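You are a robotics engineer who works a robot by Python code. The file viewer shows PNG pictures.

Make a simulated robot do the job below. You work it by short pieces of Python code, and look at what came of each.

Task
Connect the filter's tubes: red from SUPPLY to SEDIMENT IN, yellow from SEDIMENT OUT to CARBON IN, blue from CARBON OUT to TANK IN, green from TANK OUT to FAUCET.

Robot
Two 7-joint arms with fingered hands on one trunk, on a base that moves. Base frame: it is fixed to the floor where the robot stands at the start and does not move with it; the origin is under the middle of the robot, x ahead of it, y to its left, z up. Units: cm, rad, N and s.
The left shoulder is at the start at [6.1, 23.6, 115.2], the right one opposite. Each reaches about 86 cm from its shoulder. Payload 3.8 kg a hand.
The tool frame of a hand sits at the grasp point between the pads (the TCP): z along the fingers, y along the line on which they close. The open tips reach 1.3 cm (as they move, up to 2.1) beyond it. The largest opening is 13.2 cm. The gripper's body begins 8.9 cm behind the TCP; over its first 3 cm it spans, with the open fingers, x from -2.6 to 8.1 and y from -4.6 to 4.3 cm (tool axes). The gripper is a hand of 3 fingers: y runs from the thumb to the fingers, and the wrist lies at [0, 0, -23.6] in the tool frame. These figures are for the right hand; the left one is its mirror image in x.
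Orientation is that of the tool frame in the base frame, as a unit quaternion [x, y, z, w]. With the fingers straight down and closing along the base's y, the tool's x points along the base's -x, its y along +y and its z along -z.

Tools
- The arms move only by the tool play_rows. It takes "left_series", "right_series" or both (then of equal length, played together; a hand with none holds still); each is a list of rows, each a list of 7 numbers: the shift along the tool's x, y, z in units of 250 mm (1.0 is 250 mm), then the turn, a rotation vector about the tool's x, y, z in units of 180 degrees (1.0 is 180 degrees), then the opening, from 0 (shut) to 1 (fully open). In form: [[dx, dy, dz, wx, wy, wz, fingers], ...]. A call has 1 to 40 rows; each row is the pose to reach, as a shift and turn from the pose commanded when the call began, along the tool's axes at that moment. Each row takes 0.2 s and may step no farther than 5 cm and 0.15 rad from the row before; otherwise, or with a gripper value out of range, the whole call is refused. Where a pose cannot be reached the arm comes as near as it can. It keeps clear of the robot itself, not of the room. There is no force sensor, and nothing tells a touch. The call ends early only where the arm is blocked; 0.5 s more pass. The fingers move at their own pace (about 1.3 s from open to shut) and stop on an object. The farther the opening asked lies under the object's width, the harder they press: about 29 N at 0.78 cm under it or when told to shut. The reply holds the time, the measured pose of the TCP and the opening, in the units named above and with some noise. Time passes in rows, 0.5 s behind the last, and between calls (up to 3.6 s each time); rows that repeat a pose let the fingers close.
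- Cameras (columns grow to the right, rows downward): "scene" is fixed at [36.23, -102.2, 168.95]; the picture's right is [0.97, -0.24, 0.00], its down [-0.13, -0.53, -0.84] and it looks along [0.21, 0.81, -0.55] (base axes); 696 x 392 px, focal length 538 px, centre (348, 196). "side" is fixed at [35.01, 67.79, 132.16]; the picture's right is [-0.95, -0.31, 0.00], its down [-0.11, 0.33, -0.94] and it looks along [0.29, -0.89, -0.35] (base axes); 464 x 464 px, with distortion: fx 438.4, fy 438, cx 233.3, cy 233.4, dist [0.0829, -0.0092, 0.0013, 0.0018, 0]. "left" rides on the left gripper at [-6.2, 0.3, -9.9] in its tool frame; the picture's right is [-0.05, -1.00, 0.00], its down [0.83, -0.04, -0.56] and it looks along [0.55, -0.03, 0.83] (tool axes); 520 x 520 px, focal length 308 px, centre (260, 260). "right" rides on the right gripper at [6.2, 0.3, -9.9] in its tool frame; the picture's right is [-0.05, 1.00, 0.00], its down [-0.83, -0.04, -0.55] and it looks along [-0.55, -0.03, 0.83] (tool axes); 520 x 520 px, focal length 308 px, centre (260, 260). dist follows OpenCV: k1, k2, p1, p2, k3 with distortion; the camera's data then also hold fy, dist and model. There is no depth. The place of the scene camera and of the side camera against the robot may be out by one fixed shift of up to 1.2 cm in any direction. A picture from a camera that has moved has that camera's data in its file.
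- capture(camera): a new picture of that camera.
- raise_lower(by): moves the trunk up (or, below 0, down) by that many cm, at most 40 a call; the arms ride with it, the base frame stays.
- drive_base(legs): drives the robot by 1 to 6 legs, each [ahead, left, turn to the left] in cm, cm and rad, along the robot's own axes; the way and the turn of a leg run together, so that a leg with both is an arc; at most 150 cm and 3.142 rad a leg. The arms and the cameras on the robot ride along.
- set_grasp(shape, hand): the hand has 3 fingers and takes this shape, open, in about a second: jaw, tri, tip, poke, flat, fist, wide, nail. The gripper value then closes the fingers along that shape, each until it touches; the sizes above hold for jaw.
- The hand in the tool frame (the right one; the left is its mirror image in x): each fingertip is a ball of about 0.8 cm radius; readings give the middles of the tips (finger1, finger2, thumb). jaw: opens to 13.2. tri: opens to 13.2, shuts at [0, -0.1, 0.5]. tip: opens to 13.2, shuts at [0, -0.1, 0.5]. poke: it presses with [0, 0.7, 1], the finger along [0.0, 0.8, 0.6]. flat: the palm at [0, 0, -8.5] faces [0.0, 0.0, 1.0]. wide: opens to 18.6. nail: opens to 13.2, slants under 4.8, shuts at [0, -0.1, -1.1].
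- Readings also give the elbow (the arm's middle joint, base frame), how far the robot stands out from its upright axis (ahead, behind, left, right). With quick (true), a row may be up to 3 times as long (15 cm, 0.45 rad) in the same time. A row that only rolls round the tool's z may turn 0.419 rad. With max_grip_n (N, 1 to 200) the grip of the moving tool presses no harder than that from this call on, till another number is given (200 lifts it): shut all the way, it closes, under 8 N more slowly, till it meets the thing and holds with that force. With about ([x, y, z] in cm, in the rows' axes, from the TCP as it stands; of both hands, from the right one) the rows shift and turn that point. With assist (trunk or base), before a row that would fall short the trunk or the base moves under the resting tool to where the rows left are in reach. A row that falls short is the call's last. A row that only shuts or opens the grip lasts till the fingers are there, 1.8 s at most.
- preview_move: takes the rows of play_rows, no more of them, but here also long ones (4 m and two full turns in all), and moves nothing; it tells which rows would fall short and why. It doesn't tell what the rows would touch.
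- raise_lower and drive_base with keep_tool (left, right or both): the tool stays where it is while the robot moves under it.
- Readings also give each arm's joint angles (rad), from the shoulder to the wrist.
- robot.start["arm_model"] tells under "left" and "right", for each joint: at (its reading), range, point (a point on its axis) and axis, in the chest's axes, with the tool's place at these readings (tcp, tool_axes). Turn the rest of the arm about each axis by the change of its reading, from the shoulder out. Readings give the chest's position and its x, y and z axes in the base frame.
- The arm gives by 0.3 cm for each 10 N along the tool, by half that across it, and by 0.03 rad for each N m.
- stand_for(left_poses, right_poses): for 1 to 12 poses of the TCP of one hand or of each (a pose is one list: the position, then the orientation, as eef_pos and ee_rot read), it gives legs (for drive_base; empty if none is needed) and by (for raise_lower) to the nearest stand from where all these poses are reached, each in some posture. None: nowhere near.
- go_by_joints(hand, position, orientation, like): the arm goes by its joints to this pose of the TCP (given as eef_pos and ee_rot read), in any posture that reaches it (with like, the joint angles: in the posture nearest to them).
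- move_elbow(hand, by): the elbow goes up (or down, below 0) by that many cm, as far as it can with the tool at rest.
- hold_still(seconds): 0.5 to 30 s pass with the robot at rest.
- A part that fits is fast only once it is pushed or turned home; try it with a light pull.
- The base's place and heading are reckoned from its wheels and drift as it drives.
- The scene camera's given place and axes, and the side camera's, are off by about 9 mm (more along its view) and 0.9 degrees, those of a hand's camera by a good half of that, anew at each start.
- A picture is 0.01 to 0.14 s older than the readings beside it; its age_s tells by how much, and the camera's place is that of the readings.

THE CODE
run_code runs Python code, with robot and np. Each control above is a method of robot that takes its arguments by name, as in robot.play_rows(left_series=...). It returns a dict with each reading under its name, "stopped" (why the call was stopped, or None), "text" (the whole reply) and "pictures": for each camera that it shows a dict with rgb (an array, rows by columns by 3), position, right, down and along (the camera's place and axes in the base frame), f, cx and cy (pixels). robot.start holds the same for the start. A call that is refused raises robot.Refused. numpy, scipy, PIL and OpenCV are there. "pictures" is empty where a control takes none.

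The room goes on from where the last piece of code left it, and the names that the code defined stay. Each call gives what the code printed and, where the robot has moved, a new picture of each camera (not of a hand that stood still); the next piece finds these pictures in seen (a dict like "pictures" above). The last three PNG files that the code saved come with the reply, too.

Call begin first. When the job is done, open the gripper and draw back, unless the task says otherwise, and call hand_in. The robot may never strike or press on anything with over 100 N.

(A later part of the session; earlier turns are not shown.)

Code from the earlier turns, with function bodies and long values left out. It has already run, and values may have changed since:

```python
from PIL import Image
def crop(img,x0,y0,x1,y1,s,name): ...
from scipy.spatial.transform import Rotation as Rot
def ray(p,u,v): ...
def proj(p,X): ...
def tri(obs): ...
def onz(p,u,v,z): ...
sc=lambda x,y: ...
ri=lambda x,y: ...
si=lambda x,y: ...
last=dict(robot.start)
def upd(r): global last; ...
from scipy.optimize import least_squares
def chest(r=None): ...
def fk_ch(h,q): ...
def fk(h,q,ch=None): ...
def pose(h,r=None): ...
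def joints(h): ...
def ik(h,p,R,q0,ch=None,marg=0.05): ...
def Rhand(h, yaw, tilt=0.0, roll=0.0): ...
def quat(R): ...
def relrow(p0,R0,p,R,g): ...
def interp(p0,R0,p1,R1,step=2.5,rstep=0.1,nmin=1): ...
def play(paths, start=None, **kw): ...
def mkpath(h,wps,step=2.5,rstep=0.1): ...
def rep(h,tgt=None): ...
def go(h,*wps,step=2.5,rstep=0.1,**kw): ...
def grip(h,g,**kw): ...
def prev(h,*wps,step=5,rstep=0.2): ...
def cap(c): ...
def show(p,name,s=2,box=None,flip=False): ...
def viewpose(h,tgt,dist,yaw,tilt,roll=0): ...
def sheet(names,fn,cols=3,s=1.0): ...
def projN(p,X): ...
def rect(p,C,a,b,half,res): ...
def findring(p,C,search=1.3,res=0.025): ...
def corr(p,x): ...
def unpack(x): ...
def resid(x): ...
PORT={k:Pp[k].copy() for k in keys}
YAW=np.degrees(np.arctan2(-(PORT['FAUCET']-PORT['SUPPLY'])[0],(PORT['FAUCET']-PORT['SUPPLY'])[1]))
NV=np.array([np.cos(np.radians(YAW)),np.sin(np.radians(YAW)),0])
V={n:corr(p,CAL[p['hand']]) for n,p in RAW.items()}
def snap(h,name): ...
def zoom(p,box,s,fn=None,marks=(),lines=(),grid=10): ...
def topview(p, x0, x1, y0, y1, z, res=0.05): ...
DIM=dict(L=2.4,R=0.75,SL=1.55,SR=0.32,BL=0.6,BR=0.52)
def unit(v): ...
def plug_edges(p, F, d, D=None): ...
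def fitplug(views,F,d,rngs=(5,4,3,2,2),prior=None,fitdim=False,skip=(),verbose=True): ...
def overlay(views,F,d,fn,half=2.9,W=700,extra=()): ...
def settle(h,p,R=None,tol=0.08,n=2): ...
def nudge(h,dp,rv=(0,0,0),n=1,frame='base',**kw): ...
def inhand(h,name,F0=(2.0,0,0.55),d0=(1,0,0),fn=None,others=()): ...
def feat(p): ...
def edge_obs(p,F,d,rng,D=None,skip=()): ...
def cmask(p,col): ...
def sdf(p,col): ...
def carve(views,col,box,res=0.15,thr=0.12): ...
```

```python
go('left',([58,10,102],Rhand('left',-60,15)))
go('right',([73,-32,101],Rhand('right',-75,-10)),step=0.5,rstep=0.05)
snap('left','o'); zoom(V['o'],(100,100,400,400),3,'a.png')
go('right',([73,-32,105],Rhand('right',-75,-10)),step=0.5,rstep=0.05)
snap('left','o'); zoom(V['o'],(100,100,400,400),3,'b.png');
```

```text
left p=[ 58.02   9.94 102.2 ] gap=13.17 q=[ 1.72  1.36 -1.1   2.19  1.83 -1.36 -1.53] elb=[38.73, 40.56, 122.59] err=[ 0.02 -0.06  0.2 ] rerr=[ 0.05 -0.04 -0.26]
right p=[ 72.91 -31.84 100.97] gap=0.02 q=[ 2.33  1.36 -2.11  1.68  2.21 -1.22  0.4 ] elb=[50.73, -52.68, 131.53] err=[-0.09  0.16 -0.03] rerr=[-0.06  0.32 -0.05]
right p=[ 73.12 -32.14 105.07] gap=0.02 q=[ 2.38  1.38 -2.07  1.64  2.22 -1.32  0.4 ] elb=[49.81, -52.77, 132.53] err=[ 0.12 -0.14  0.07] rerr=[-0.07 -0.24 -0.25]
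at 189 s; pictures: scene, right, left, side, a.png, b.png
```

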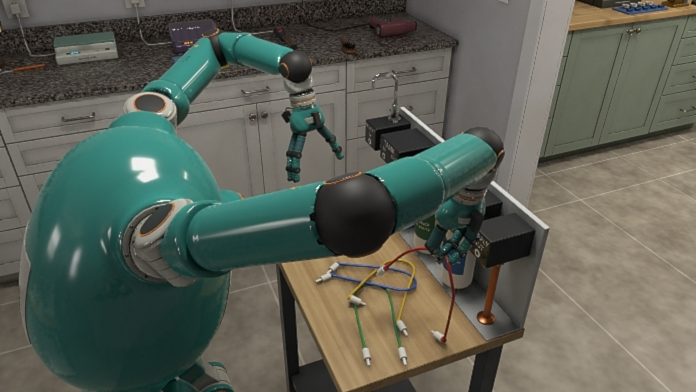

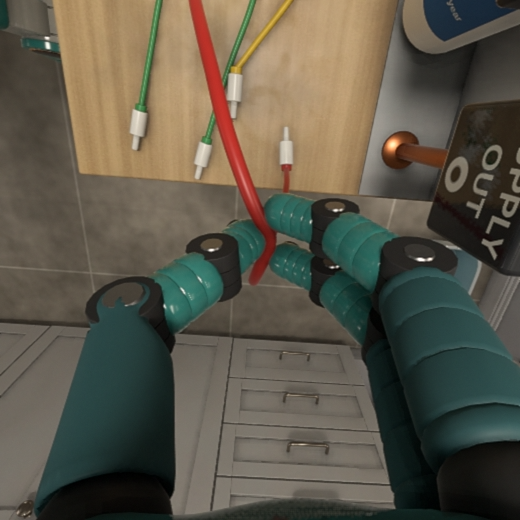

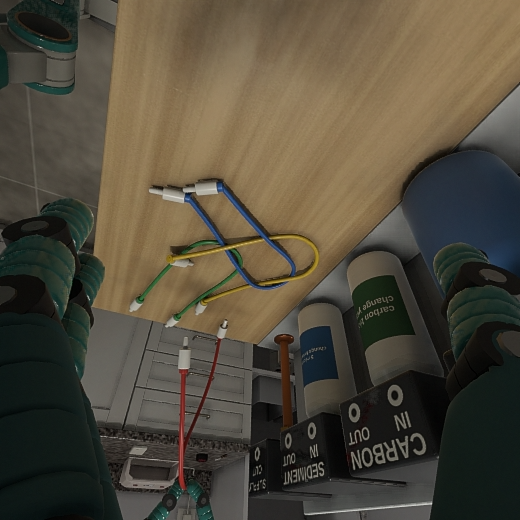

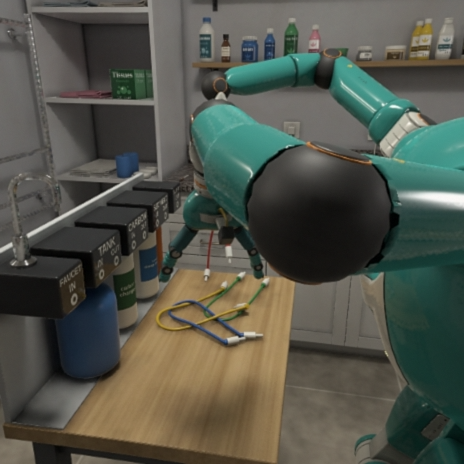

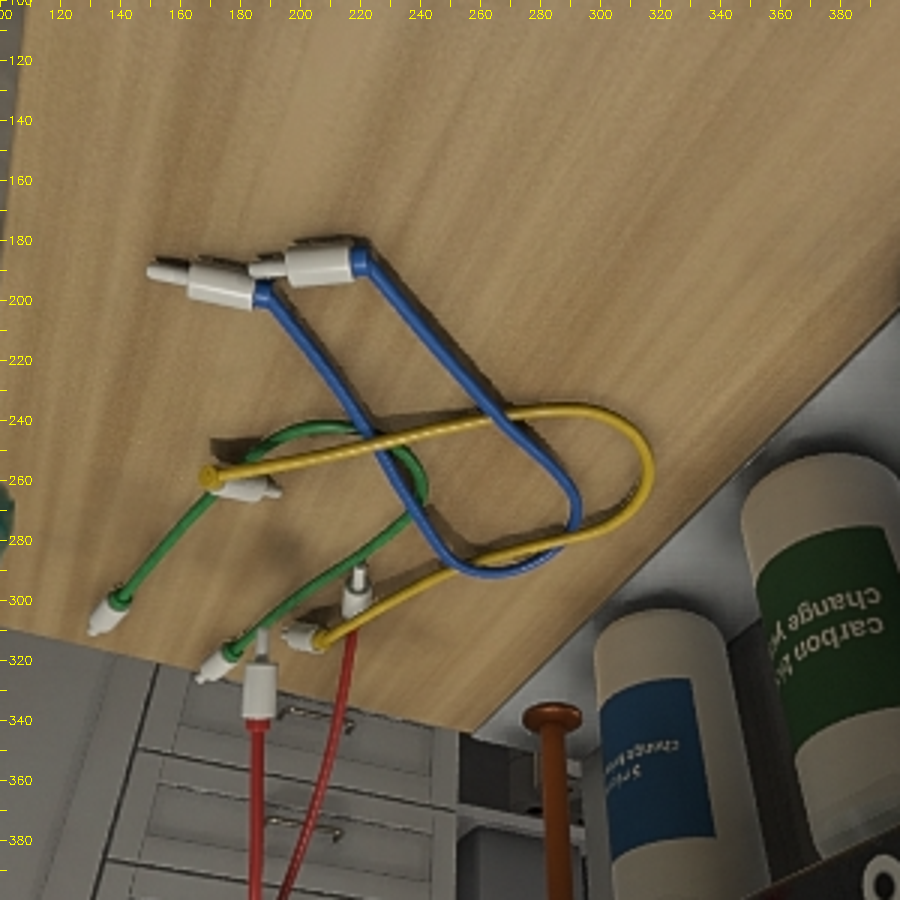

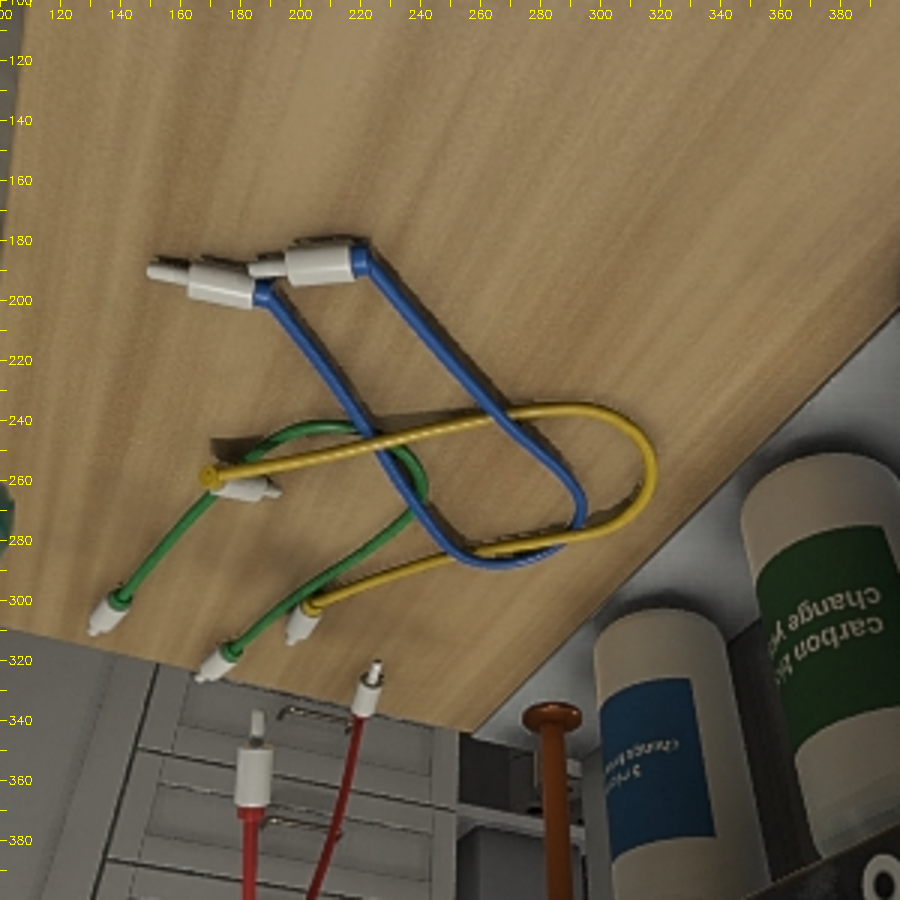

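```python
go('left',([57,16,104],Rhand('left',-50,15)))
go('right',([72,-31,111],Rhand('right',-75,-15)),([64,-20,111],Rhand('right',-85,-22)),step=1.0,rstep=0.05)
upd(robot.hold_still(seconds=1.5))
snap('left','h1'); show(V['h1'],'a.png',2)
snap('right','h2'); show(V['h2'],'b.png',2)
```

```text
left p=[ 56.86  16.08 103.93] gap=13.17 q=[ 1.68  1.57 -1.06  2.21  1.88 -1.37 -1.52] elb=[32.66, 42.76, 123.66] err=[-0.14  0.08 -0.07] rerr=[-0.27 -0.35 -0.01]
right p=[ 63.77 -19.9  111.02] gap=0.02 q=[ 2.55  1.41 -1.97  1.96  2.37 -1.15  0.89] elb=[47.41, -53.08, 134.8] err=[-0.23  0.1   0.02] rerr=[ 0.1   0.29 -0.07]
at 197 s; pictures: scene, right, left, side, a.png, b.png
```

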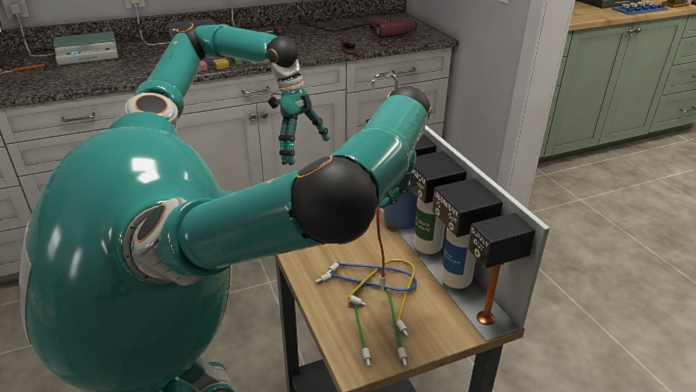

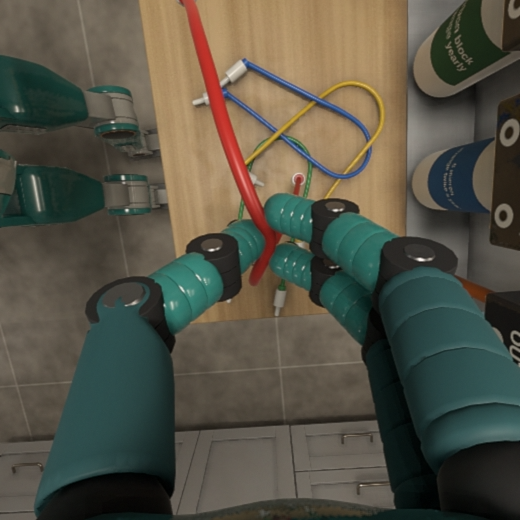

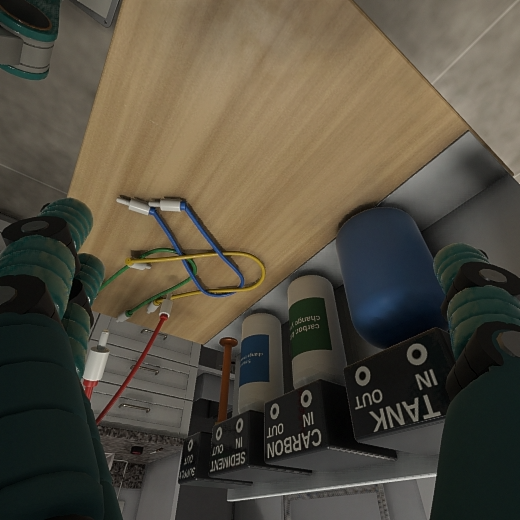

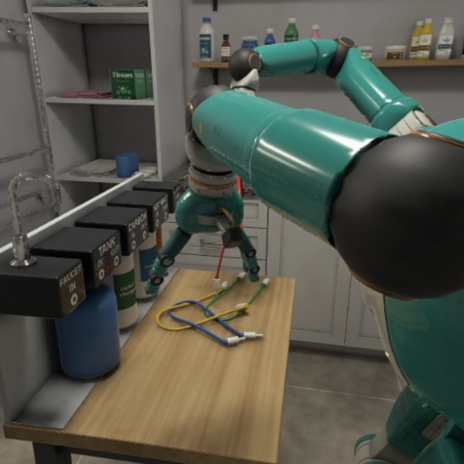

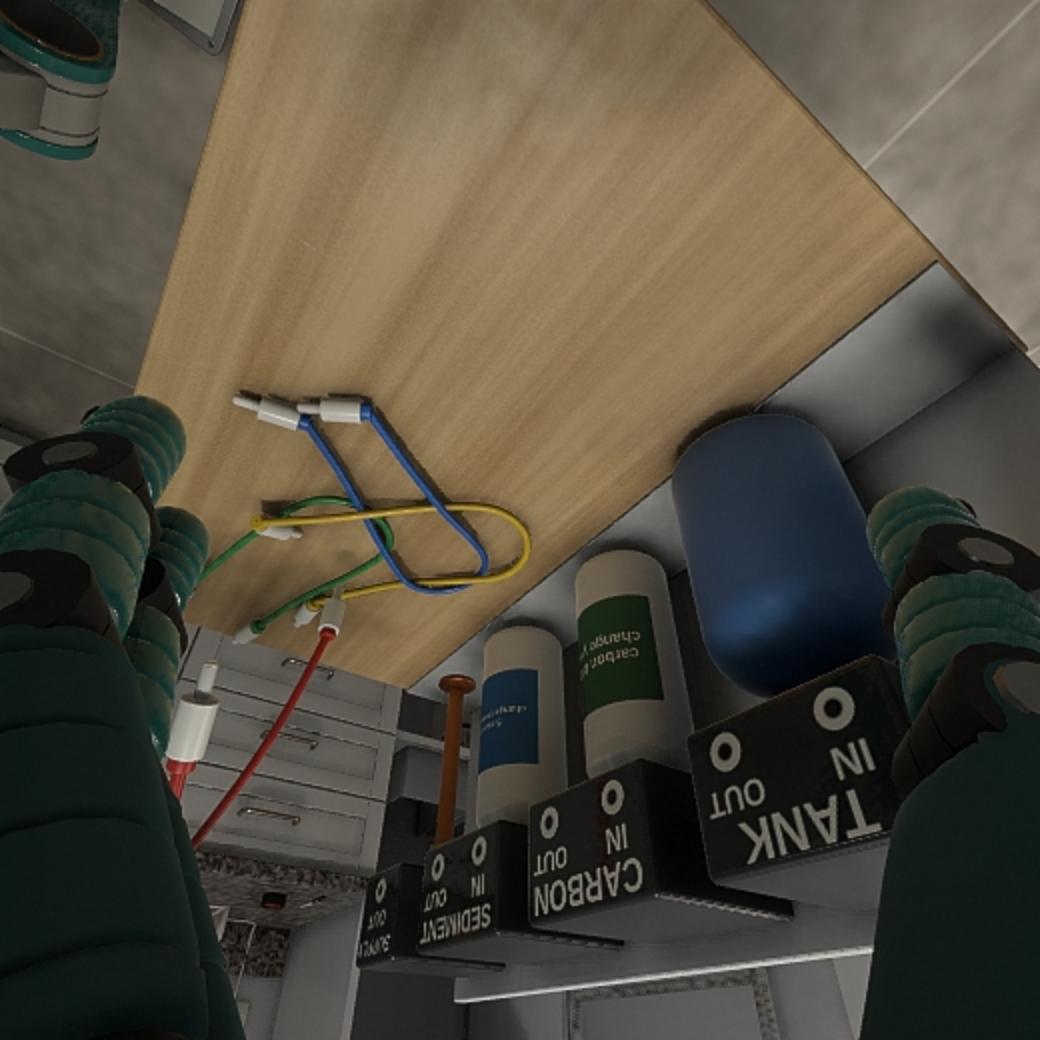

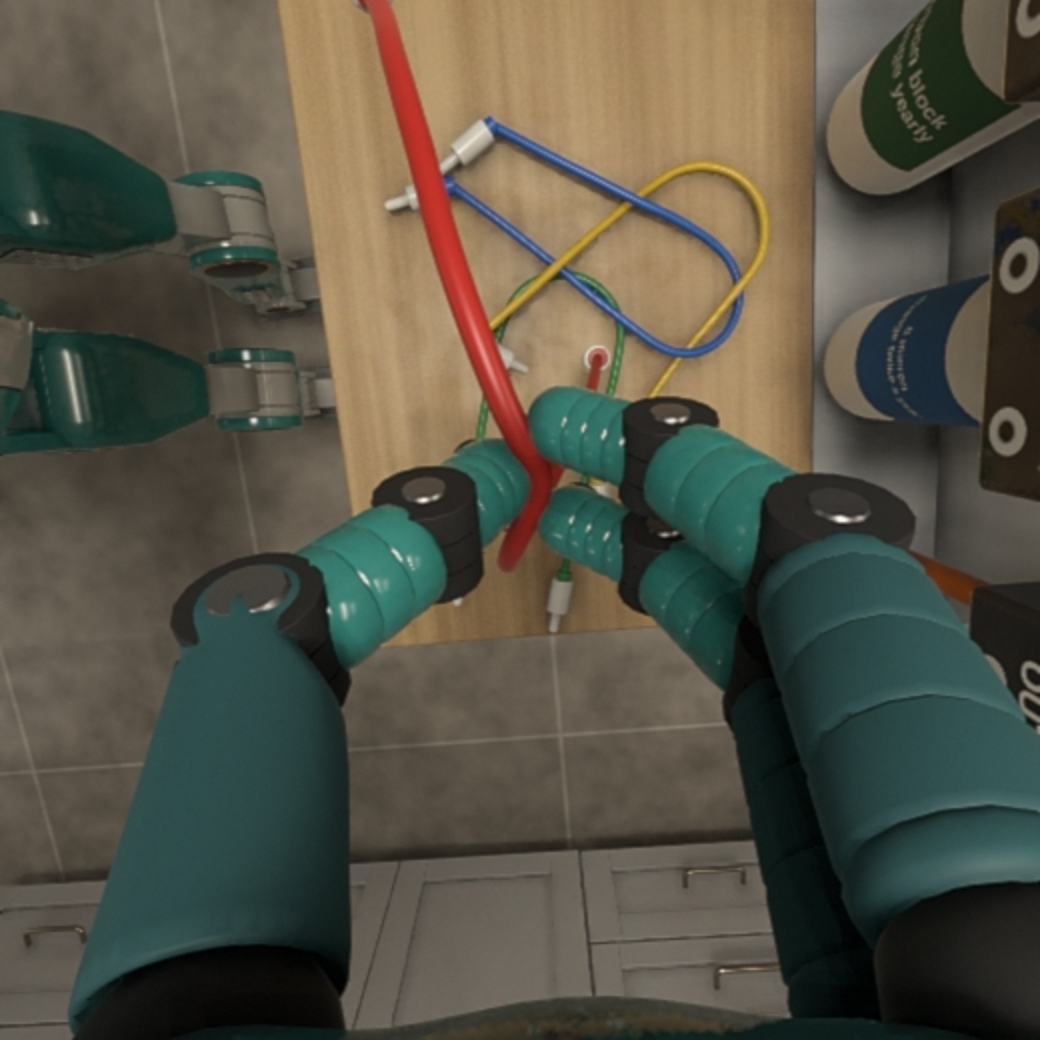

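```python
p,R=viewpose('left',[60,-5,102],24,-85,35); print(p)
go('left',(p,R)); snap('left','h1')
p,R=viewpose('left',[60,-5,102],24,-45,40); print(p)
go('left',(p,R)); snap('left','h2')
zoom(V['h1'],(160,160,360,360),4,'a.png'); zoom(V['h2'],(160,160,360,360),4,'b.png');
```

```text
[ 58.57   6.51 106.14]
left p=[ 58.71   6.67 106.24] gap=13.17 q=[ 1.6   1.41 -0.96  2.06  2.14 -1.2  -2.17] elb=[37.18, 41.56, 120.54] err=[0.14 0.16 0.1 ] rerr=[0.41 0.11 0.15]
[ 51.28   3.12 105.12]
left p=[ 53.34   4.05 105.48] gap=13.17 q=[ 1.23  1.39 -0.45  2.52  1.69 -1.19 -1.23] elb=[34.89, 43.06, 115.36] err=[2.06 0.93 0.36] rerr=[  1.33   0.67 -11.54]
at 202 s; pictures: scene, left, side, a.png, b.png
```

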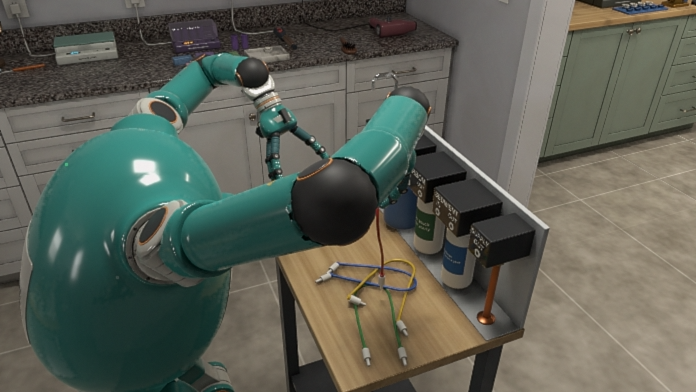

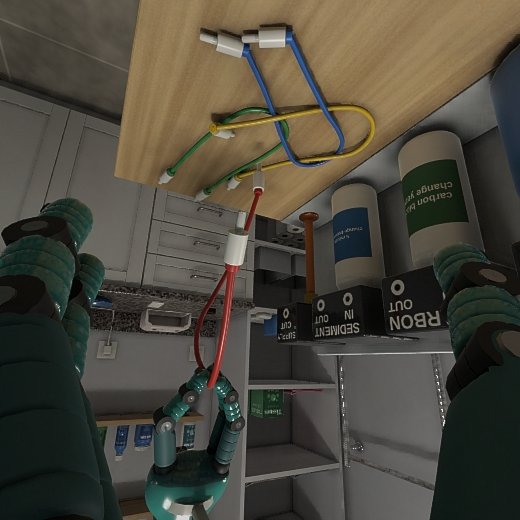

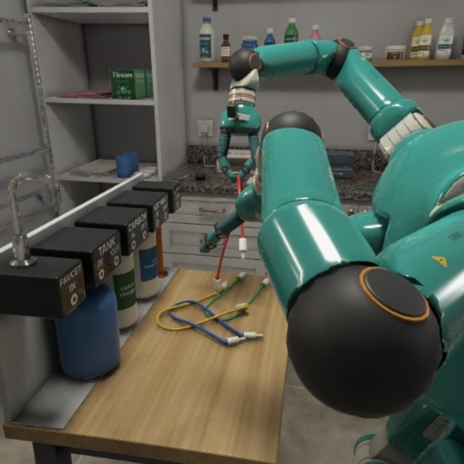

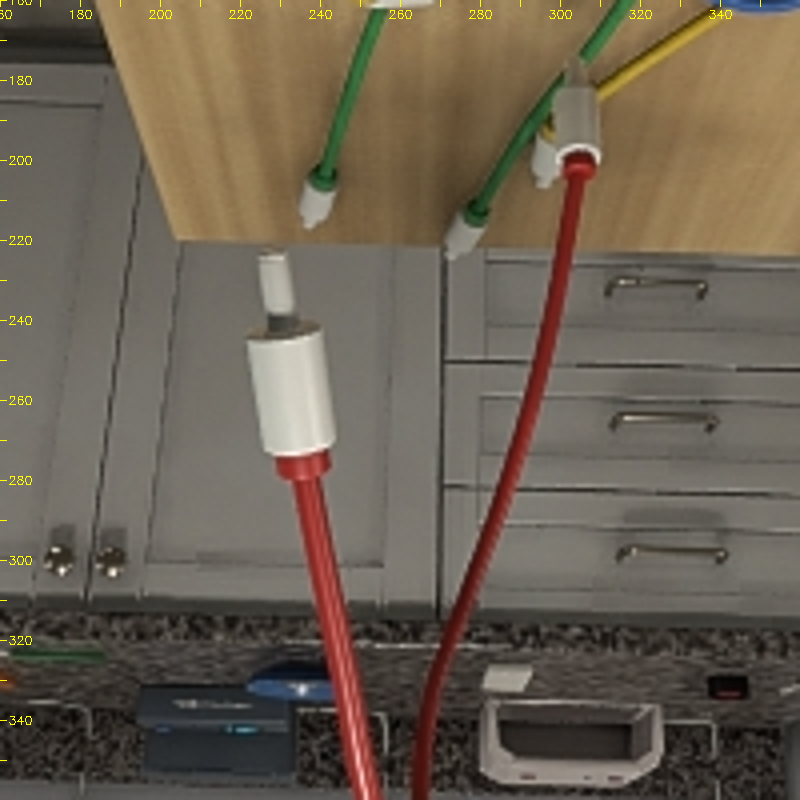

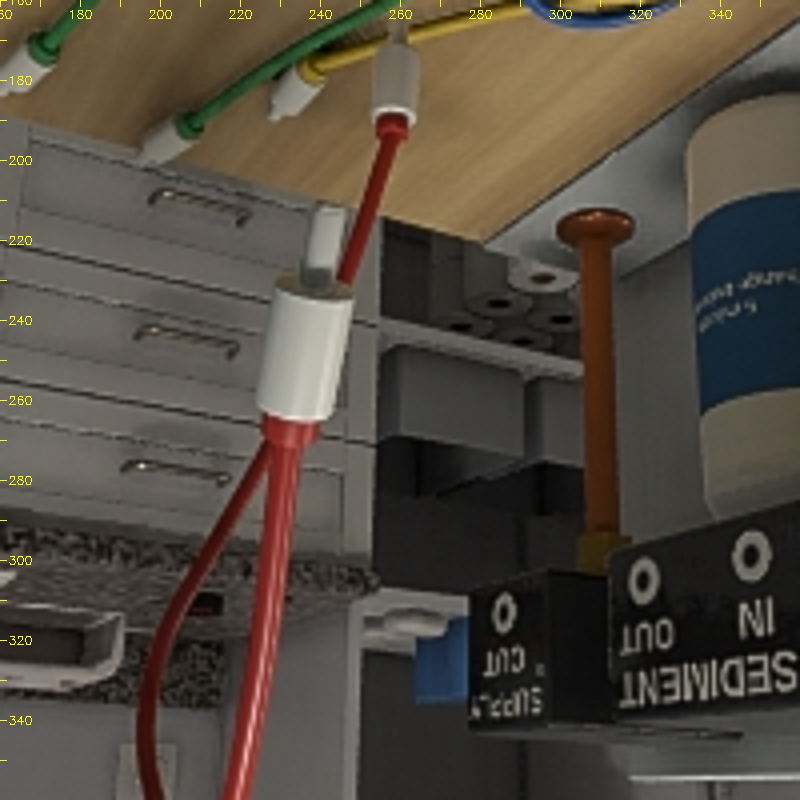

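```python
def initplug(obs):
    # obs: list of (view, tip_uv, rear_uv)
    T=tri([(v,*t) for v,t,r in obs])[0]; B=tri([(v,*r) for v,t,r in obs])[0]
    d=unit(T-B); print('init len',np.linalg.norm(T-B)); return (T+B)/2+d*(DIM['L']-DIM['SL'])/2,d
F,d=initplug([(V['h1'],(228,222),(234.5,273)),(V['h2'],(242,211),(233,264))])
F,d=fitplug([V['h1'],V['h2']],F,d); overlay([V['h1'],V['h2']],F,d,'a.png',W=500); print(d)
def Rplug(h,d,zdir):
    d=unit(d); z=unit(np.array(zdir,float)-(np.array(zdir,float)@d)*d); x=d if h=='left' else -d
    return np.c_[x,np.cross(z,x),z]
def ikpath(h,wps,q=None,start=None,verbose=True):
    q=joints(h) if q is None else q; p,R=start or pose(h); worst=0
    for w in wps:
        for pp,RR in interp(p,R,np.array(w[0],float),w[1],4,0.2):
            q,e=ik(h,pp,RR,q); worst=max(worst,e)
        p,R=np.array(w[0],float),w[1]
        if verbose: print('  ik',p,'q',q,'e %.2f worst %.2f'%(e,worst),'elbow',fk(h,q)[2][3],'wrist',fk(h,q)[2][5])
    return q,worst
for zd in [(0,-1,-1),(0.5,-1,-1),(1,-0.5,-0.3)]:
    R=Rplug('left',d,zd); print(zd,R[:,2])
    ikpath('left',[(F-2*d,R),([68,-10,103],Rhand('left',YAW,0,-25)),(PORT['SED IN']-2*NV,Rhand('left',YAW,0,-25))])
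print(Rhand('left',YAW,0,-25)[:,2])
```

```text
init len 4.105332524067144
fit F [57.26 -5.01 99.98] yaw 108.6 pitch -47.3 n 101 med px 0.31 
[-0.22  0.64 -0.73]
(0, -1, -1) [ 0.01 -0.75 -0.66]
  ik [ 57.69  -6.29 101.45] q [ 1.13  0.79 -0.47  2.12  1.66 -1.36  1.42] e 0.00 worst 0.24 elbow [ 44.16  33.11 101.21] wrist [ 57.36  11.45 117.06]
  ik [ 68. -10. 103.] q [ 1.6   0.56 -0.73  1.63  1.51 -1.64 -0.25] e 0.00 worst 0.24 elbow [ 53.16  22.92 110.87] wrist [ 66.61  -0.1  124.42]
  ik [ 77.57 -13.51 100.53] q [ 1.73  0.35 -0.8   1.06  1.45 -1.55 -0.57] e 0.00 worst 0.24 elbow [ 54.83  15.27 112.89] wrist [ 76.18  -3.61 121.95]
(0.5, -1, -1) [ 0.33 -0.66 -0.67]
  ik [ 57.69  -6.29 101.45] q [ 0.96  0.38 -0.22  2.38  1.1  -1.81  1.57] e 0.00 worst 0.51 elbow [43.03 23.33 91.87] wrist [ 49.86   9.3  117.39]
  ik [ 68. -10. 103.] q [ 1.5   0.41 -0.52  1.62  1.34 -1.83 -0.28] e 0.00 worst 0.51 elbow [ 53.07  19.71 106.57] wrist [ 66.61  -0.1  124.42]
  ik [ 77.57 -13.51 100.53] q [ 1.66  0.26 -0.59  1.06  1.26 -1.67 -0.6 ] e 0.00 worst 0.51 elbow [ 54.58  13.54 110.38] wrist [ 76.18  -3.61 121.95]
(1, -0.5, -0.3) [ 0.84 -0.27 -0.48]
  ik [ 57.69  -6.29 101.45] q [ 0.54 -0.35 -0.63  2.46 -0.48 -1.78  0.96] e 4.19 worst 7.73 elbow [29.69  0.62 85.6 ] wrist [ 40.84  -3.68 113.03]
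  ik [ 68. -10. 103.] q [ 1.45  0.3  -0.4   1.62  1.21 -1.96 -0.32] e 0.00 worst 7.73 elbow [ 52.75  17.12 104.26] wrist [ 66.61  -0.1  124.42]
  ik [ 77.57 -13.51 100.53] q [ 1.63  0.2  -0.46  1.05  1.12 -1.74 -0.63] e 0.00 worst 7.73 elbow [ 54.31  12.16 109.01] wrist [ 76.18  -3.61 121.95]
[ 0.06 -0.42 -0.91]
at 202 s; pictures: a.png
```

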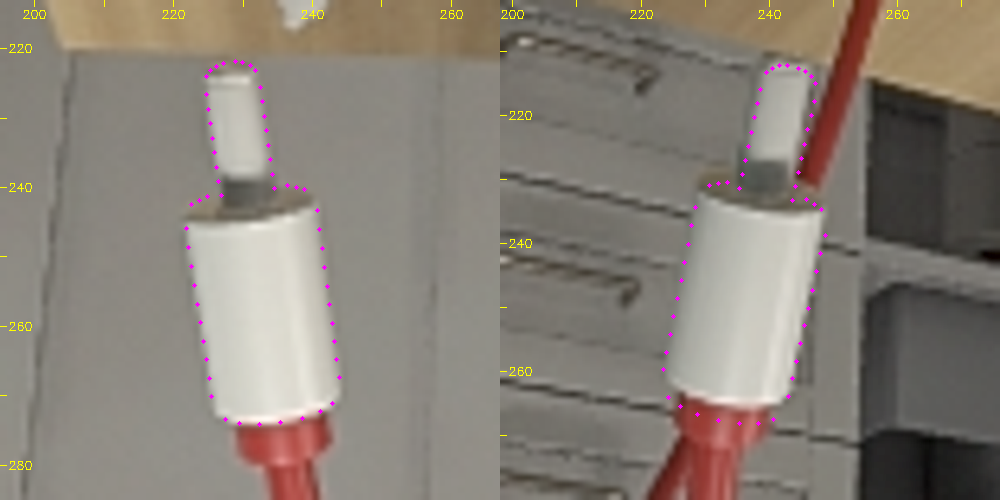

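```python
grip('left',4.0/13.2)
d0=unit([-0.2,0.6,-0.77]); Rg=Rplug('left',d0,(0,-1,-1)); tp=F-2*d0-0.5*Rg[:,2]
wps=[([58,7,108],Rhand('left',-85,35)),(tp-12*Rg[:,2],Rot.from_rotvec(Rg[:,2]*np.pi/2).as_matrix()@Rg),(tp-11*Rg[:,2],Rg),(tp-5*Rg[:,2],Rg)]
q,w=ikpath('left',wps)
if w>1.0:
    wps[1]=(tp-12*Rg[:,2],Rot.from_rotvec(-Rg[:,2]*np.pi/2).as_matrix()@Rg); q,w=ikpath('left',wps)
print(Rot.from_matrix(wps[0][1]@wps[1][1].T).magnitude())
```

```text
left gap 3.74 [[-1.21, 2.71, 0.45], [1.18, 2.76, 0.49], [0.04, -2.92, 0.32]]
  ik [ 58.   7. 108.] q [ 1.31  1.21 -0.45  2.05  2.   -1.5  -2.01] e 0.00 worst 0.00 elbow [ 39.85  40.69 113.24] wrist [ 56.82  20.51 127.36]
  ik [ 57.36   3.61 109.25] q [ 1.31  1.37 -0.64  2.08  2.28 -1.11 -0.53] e 0.00 worst 0.00 elbow [ 36.5  42.6 115.7] wrist [ 56.78  22.18 123.87]
  ik [ 57.38   2.82 108.63] q [ 1.54  1.46 -0.96  2.1   2.39 -0.97  0.93] e 0.00 worst 0.00 elbow [ 35.88  42.51 119.92] wrist [ 56.8   21.39 123.25]
  ik [ 57.53  -1.89 104.92] q [ 1.56  1.33 -1.06  2.15  2.23 -0.84  1.05] e 0.00 worst 0.00 elbow [ 39.4   40.87 118.28] wrist [ 56.95  16.67 119.54]
1.731294115684305
at 204 s; pictures: scene, left, side
```

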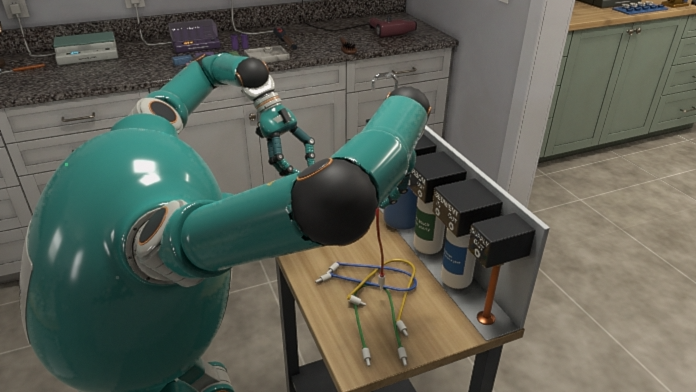

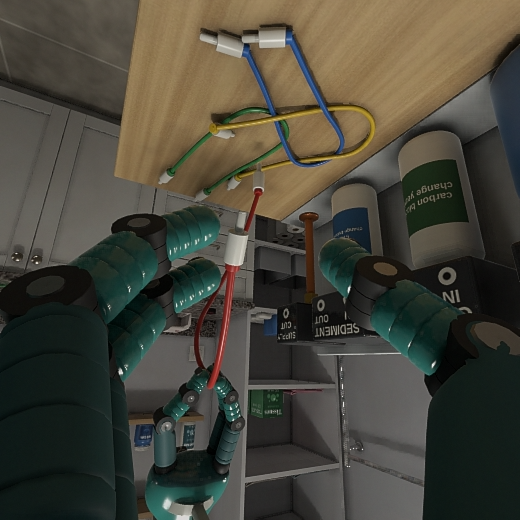

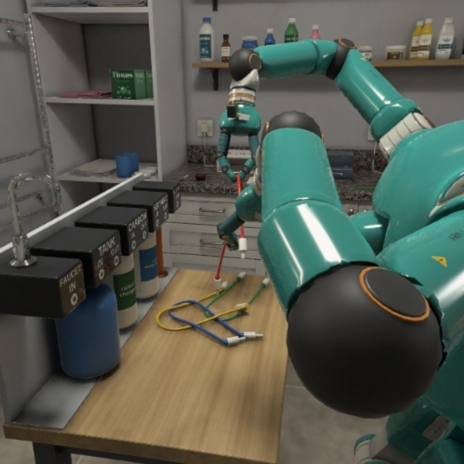

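```python
go('left',wps[0],wps[1],rstep=0.12); snap('left','h3')
go('left',wps[2],wps[3],rstep=0.12); snap('left','h4')
vs=[V['h1'],V['h3'],V['h4']]
F,d=fitplug(vs,F,d0,rngs=(8,6,4,3,2,2)); overlay(vs,F,d,'a.png',W=500); print(d)
```

```text
left p=[ 57.48   3.67 109.16] gap=3.89 q=[ 1.3   1.35 -0.65  2.06  2.27 -1.12 -0.53] elb=[36.61, 42.45, 115.55] err=[ 0.12  0.06 -0.09] rerr=[-0.08  0.23  0.01]
left p=[ 57.68  -1.78 104.85] gap=3.89 q=[ 1.57  1.33 -1.06  2.15  2.23 -0.84  1.05] elb=[39.64, 41.06, 118.17] err=[ 0.15  0.11 -0.07] rerr=[ 0.1  -0.12 -0.3 ]
fit F [57.3  -5.17 99.88] yaw 109.4 pitch -53.0 n 156 med px 0.33 
[-0.2   0.57 -0.8 ]
at 213 s; pictures: scene, left, side, a.png
```

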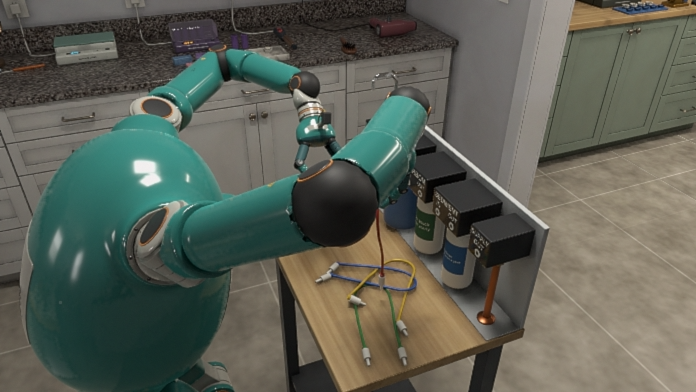

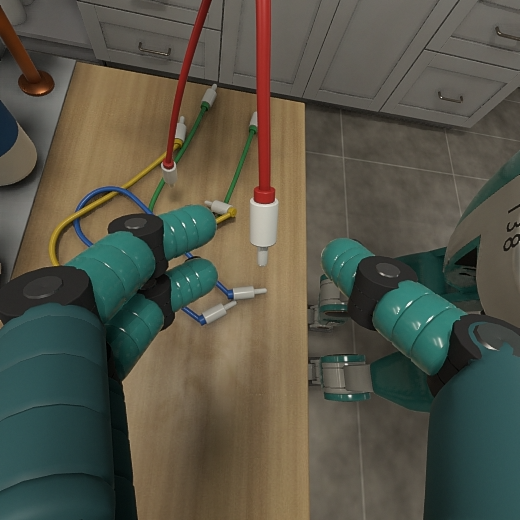

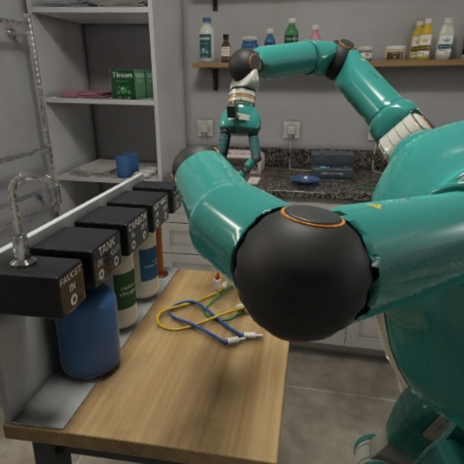

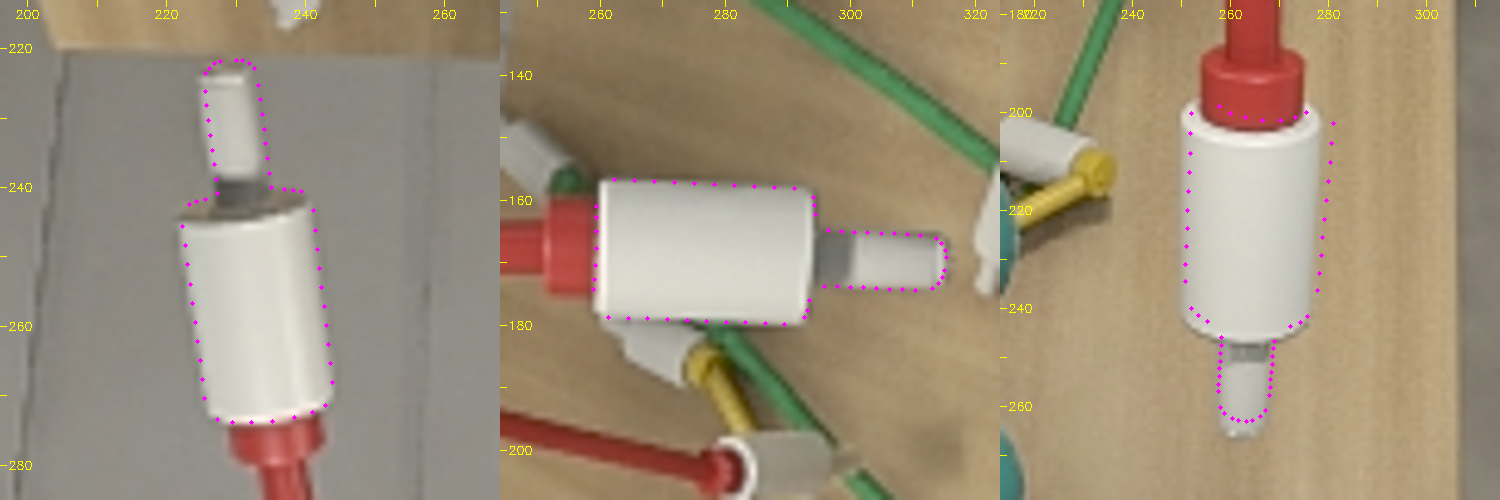

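```python
def fitplug(views,F,d,rngs=(5,4,3,2,2),prior=None,skip=(),verbose=True,sig=0.06,psig=1.0):
    F=np.array(F,float); d=unit(d); nv=len(views); off=np.zeros((nv,2))
    def shifted(off):
        out=[]
        for p,o in zip(views,off):
            feat(p); q=dict(p); q['position']=p['position']+o[0]*p['right']+o[1]*p['down']; out.append(q)
        return out
    sg=np.broadcast_to(sig,(nv,)).astype(float)
    for rng in rngs:
        obs=[edge_obs(p,F,d,rng,None,skip) for p in shifted(off)]
        a=unit(np.cross(d,[0.01,0.02,1])); b=np.cross(a,d)
        un=lambda x:(F+x[:3],unit(d+x[3]*a+x[4]*b),off+x[5:].reshape(nv,2))
        def f(x):
            F2,d2,o2=un(x); r=[]
            for p,(q,n2,ok,tg) in zip(shifted(o2),obs):
                Pn=plug_edges(p,F2,d2)[0]
                e=np.sum((projN(p,Pn)-q)*n2,1)[ok]/0.6 if len(Pn)==len(q) else np.full(ok.sum(),3.)
                c=max(1,rng/2.5); r.append(np.sign(e)*c*np.sqrt(np.log1p((e/c)**2)+1e-12))
            r.append(x[:3]/psig); r.append(x[3:5]/0.3); r.append((o2/sg[:,None]).ravel()*1.5)
            if prior: r.append(np.array(prior(F2,d2))*1.5)
            return np.concatenate(r)
        s=least_squares(f,np.zeros(5+2*nv),diff_step=None,x_scale=0.1); F,d,off=un(s.x)
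    n=sum(o[2].sum() for o in obs); global FITV; FITV=shifted(off)
    if verbose: print('fit F',F,'yaw %.1f pitch %.1f'%(np.degrees(np.arctan2(d[1],d[0])),np.degrees(np.arcsin(d[2]))),'n',[int(o[2].sum()) for o in obs],'med px %.2f'%(np.median(abs(s.fun[:n]))*0.6),'off',off.ravel())
    return F,d
F,d=fitplug(vs,F,d,rngs=(8,6,4,3,2,2),sig=0.1); overlay(FITV,F,d,'a.png',W=500); print(d)
Rg=Rplug('left',d,(0,-1,-1)); tp=F-2.05*d-0.35*Rg[:,2]
go('left',(tp-2*Rg[:,2],Rg),step=1.0); settle('left',tp,Rg)
snap('left','h5'); p,R=pose('left')
F,d=fitplug([V['h5'],V['h3'],V['h1']],F,d,rngs=(8,6,4,3,2,2),sig=[0.02,0.1,0.1]); overlay(FITV[:1],F,d,'b.png',half=4.5,W=800)
print('in tool',R.T@(F-p),R.T@d)
```

```text
fit F [57.31 -5.21 99.77] yaw 110.3 pitch -50.2 n [50, 56, 57] med px 0.18 off [ 0.05 -0.13  0.03 -0.    0.05 -0.16]
[-0.22  0.6  -0.77]
left p=[ 57.54  -4.7  102.88] gap=3.89 q=[ 1.58  1.25 -1.14  2.16  2.12 -0.76  1.15] elb=[41.58, 39.44, 117.61] err=[-0.16 -0.1   0.08] rerr=[-0.21 -0.08 -0.09]
left p=[ 57.79  -6.22 101.67] gap=3.89 q=[ 1.58  1.2  -1.17  2.15  2.06 -0.72  1.19] elb=[42.77, 38.56, 117.02] err=[ 0.04 -0.05  0.11] rerr=[-0.21 -0.08 -0.09]
fit F [57.25 -4.99 99.85] yaw 110.4 pitch -50.4 n [57, 56, 51] med px 0.19 off [ 0.   -0.01  0.13  0.03  0.01 -0.12]
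in tool [ 2.26 -0.04  0.14] [ 1. -0.  0.]
at 216 s; pictures: scene, left, side, a.png, b.png
```

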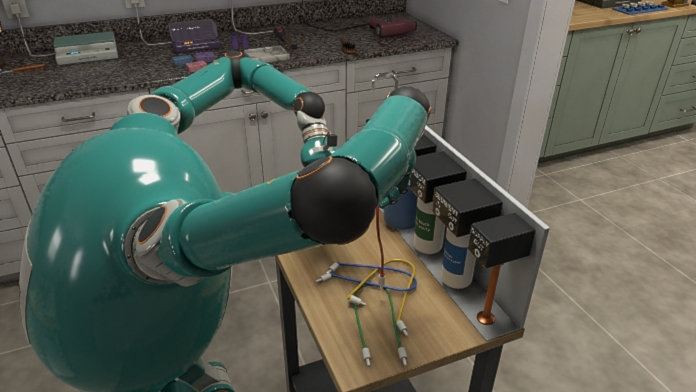

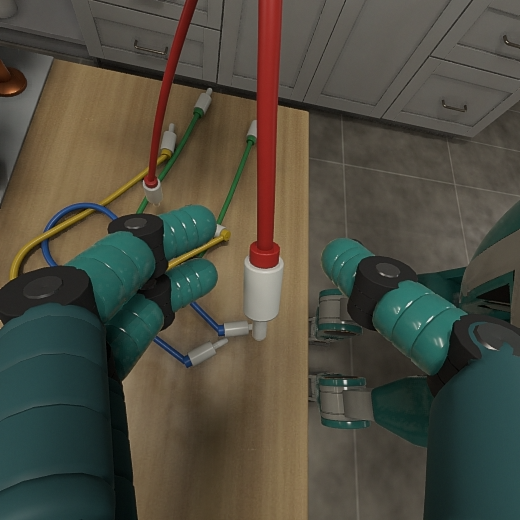

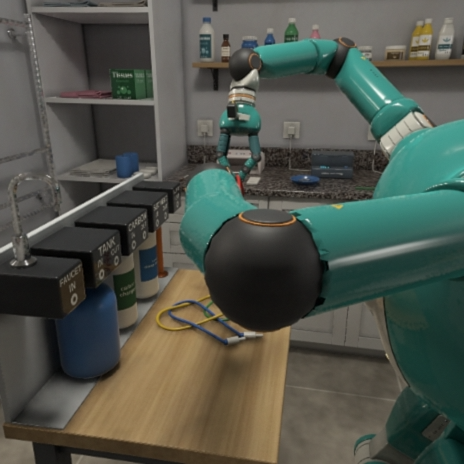

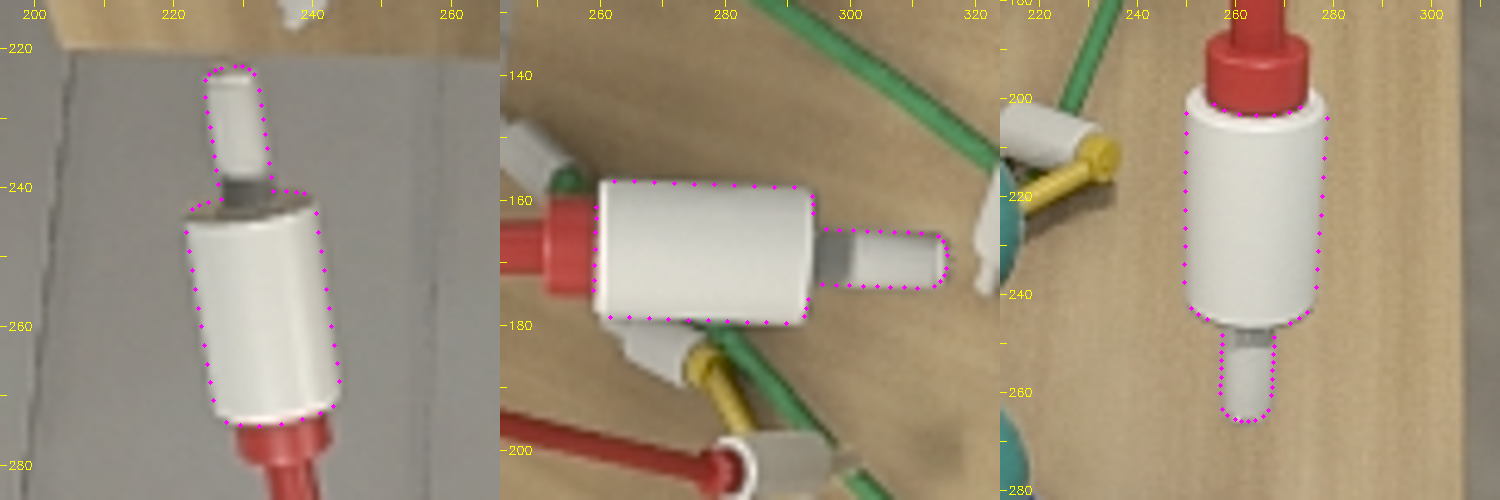

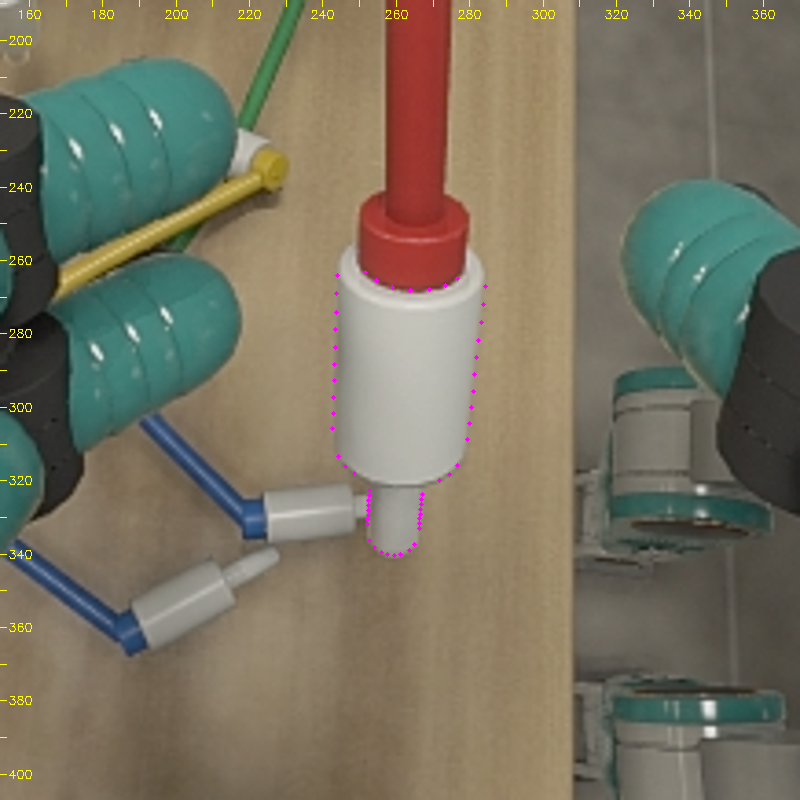

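```python
nudge('left',[0.27,0,-0.2],frame='tool')
snap('left','h5'); p,R=pose('left')
F,d=fitplug([V['h5'],V['h3'],V['h1']],F,d,rngs=(6,4,3,2,2),sig=[0.02,0.1,0.1]); print('in tool',R.T@(F-p),R.T@d)
grip('left',2.0/13.2); grip('left',0,max_grip_n=30)
upd(robot.hold_still(seconds=1)); print(last['left_finger_gap'],last['left_fingertips'])
def inhand(h,name='ih',F0=(2.0,0,0.35),d0=(1,0,0),fn=None,others=(),zp=0.35,zs=0.15):
    p,R=pose(h); v=snap(h,name); sg=1 if h=='left' else -1
    F0=np.array(F0,float); F0[0]=abs(F0[0])*sg; d0=np.array(d0,float); d0[0]=abs(d0[0])*sg
    vs=[v]+list(others)
    pr=None if others else (lambda F,d:[((R.T@(F-1.6*d-p))[2]-zp)/zs,(R.T@d)[2]/0.15])
    F,d=fitplug(vs,p+R@F0,R@d0,rngs=(8,6,4,3,2,2),prior=pr,sig=[0.01]+[0.08]*len(others))
    Ft,dt=R.T@(F-p),R.T@d; print(h,'in tool F',Ft,'yaw %.1f pitch %.1f'%(np.degrees(np.arctan2(dt[1],abs(dt[0]))),-np.degrees(np.arcsin(dt[2]))),'tip px',projN(v,F+1.6*d))
    if fn: overlay(FITV,F,d,fn,half=3.5,W=700)
    return F,d,Ft,dt
inhand('left',fn='a.png');
```

```text
left moved [-0.15  0.26 -0.03] now [ 57.64  -5.96 101.64] gap 3.89
fit F [57.17 -5.04 99.89] yaw 110.6 pitch -50.0 n [57, 56, 50] med px 0.19 off [-0.01 -0.01  0.1  -0.06 -0.08 -0.09]
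in tool [ 2.   -0.04  0.34] [ 1. -0. -0.]
left gap 2.07 [[-1.18, 1.65, 0.45], [1.25, 1.69, 0.38], [-0.01, -1.73, 0.24]]
left gap 0.75 [[-1.23, 1.03, 0.37], [1.13, 1.12, 0.52], [-0.05, -1.12, 0.24]]
0.0 [[-1.22, 0.07, 0.32], [1.26, 0.07, 0.43], [0.04, 0.05, 0.11]]
fit F [57.15 -4.97 99.4 ] yaw 141.7 pitch -49.3 n [18] med px 0.41 off [-0.  0.]
left in tool F [2.43 0.03 0.58] yaw -18.6 pitch -7.9 tip px [268.91 327.4 ]
at 220 s; pictures: scene, left, side, a.png
```

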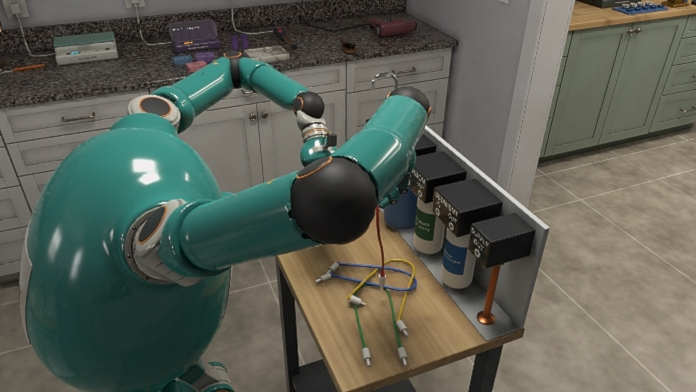

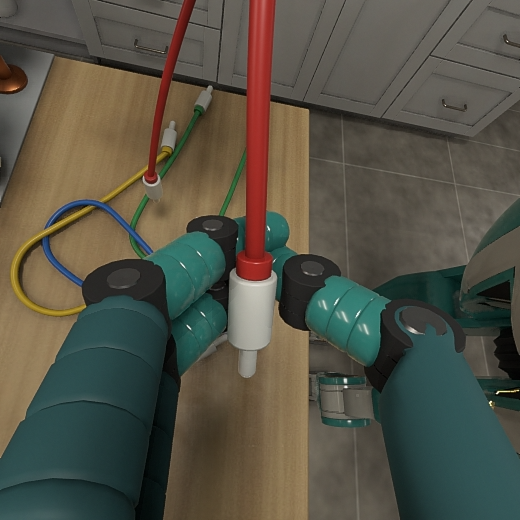

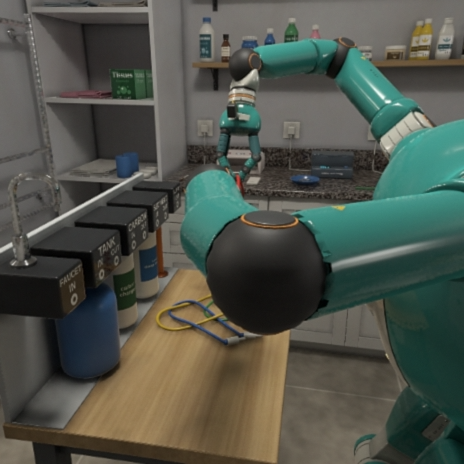

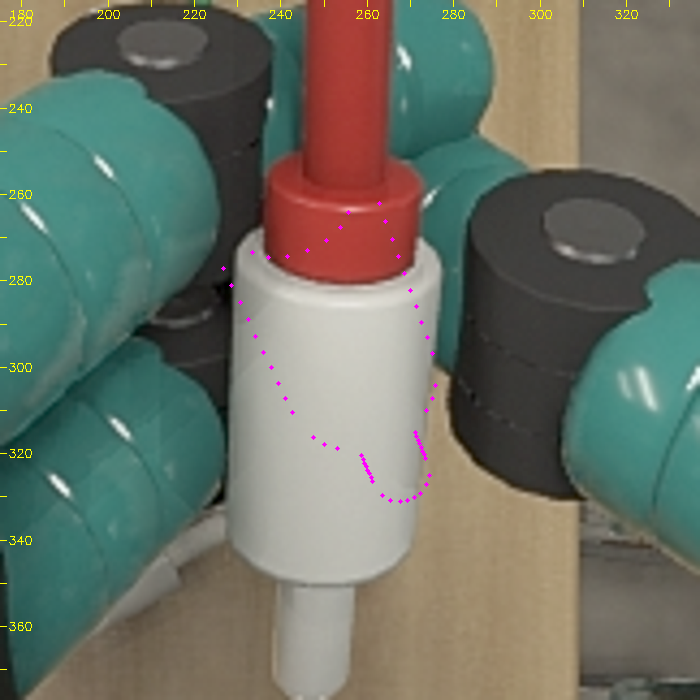

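```python
grip('left',3.0/13.2); upd(robot.hold_still(seconds=1.5))
def single(h,name,F0,d0):
    p,R=pose(h); v=snap(h,name)
    F,d=fitplug([v],p+R@np.array(F0),R@np.array(d0),rngs=(10,8,6,4,3,2,2),sig=0.01,verbose=False)
    Ft,dt=R.T@(F-p),R.T@d; print(h,'in tool F',Ft,'yaw %.1f pitch %.1f'%(np.degrees(np.arctan2(dt[1],abs(dt[0]))),-np.degrees(np.arcsin(dt[2]))),'tip px',projN(v,F+1.6*d),'gap',last[h+'_finger_gap'],last[h+'_fingertips'])
    return F,d,Ft,dt
ims=[]
def tile(v,box=(200,190,330,370),s=3): ims.append(zoom(v,box,s))
F,d,Ft,dt=single('left','x',(2,0,0.35),(1,0,0)); tile(V['x'])
grip('left',0,max_grip_n=6)
F,d,Ft,dt=single('left','x',Ft,dt); tile(V['x'])
upd(robot.hold_still(seconds=3))
F,d,Ft,dt=single('left','x',Ft,dt); tile(V['x'])
upd(robot.hold_still(seconds=8))
F,d,Ft,dt=single('left','x',Ft,dt); tile(V['x'])
Image.fromarray(np.hstack(ims)).save('a.png')
```

```text
left gap 2.84 [[-1.21, 2.3, 0.45], [1.22, 2.28, 0.5], [-0.05, -2.42, 0.47]]
left in tool F [ 2.09 -0.04  0.4 ] yaw -0.2 pitch 1.0 tip px [259.83 330.25] gap 2.87 [[-1.21, 2.3, 0.45], [1.22, 2.28, 0.5], [-0.05, -2.42, 0.47]]
left gap 0.93 [[-1.1, 1.4, 0.4], [1.18, 1.43, 0.47], [0.07, -1.28, 0.37]]
left in tool F [ 2.15 -0.19  0.41] yaw -3.4 pitch 1.3 tip px [265.21 331.18] gap 0.93 [[-1.1, 1.4, 0.4], [1.18, 1.43, 0.47], [0.07, -1.28, 0.37]]
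left in tool F [ 2.14 -0.18  0.38] yaw -4.4 pitch 1.5 tip px [265.68 331.76] gap 0.9 [[-1.1, 1.4, 0.4], [1.18, 1.43, 0.47], [0.01, -1.21, 0.44]]
left in tool F [ 2.16 -0.19  0.4 ] yaw -4.3 pitch 1.6 tip px [265.66 331.76] gap 0.9 [[-1.1, 1.4, 0.4], [1.18, 1.43, 0.47], [0.01, -1.21, 0.44]]
at 235 s; pictures: scene, left, side, a.png
```

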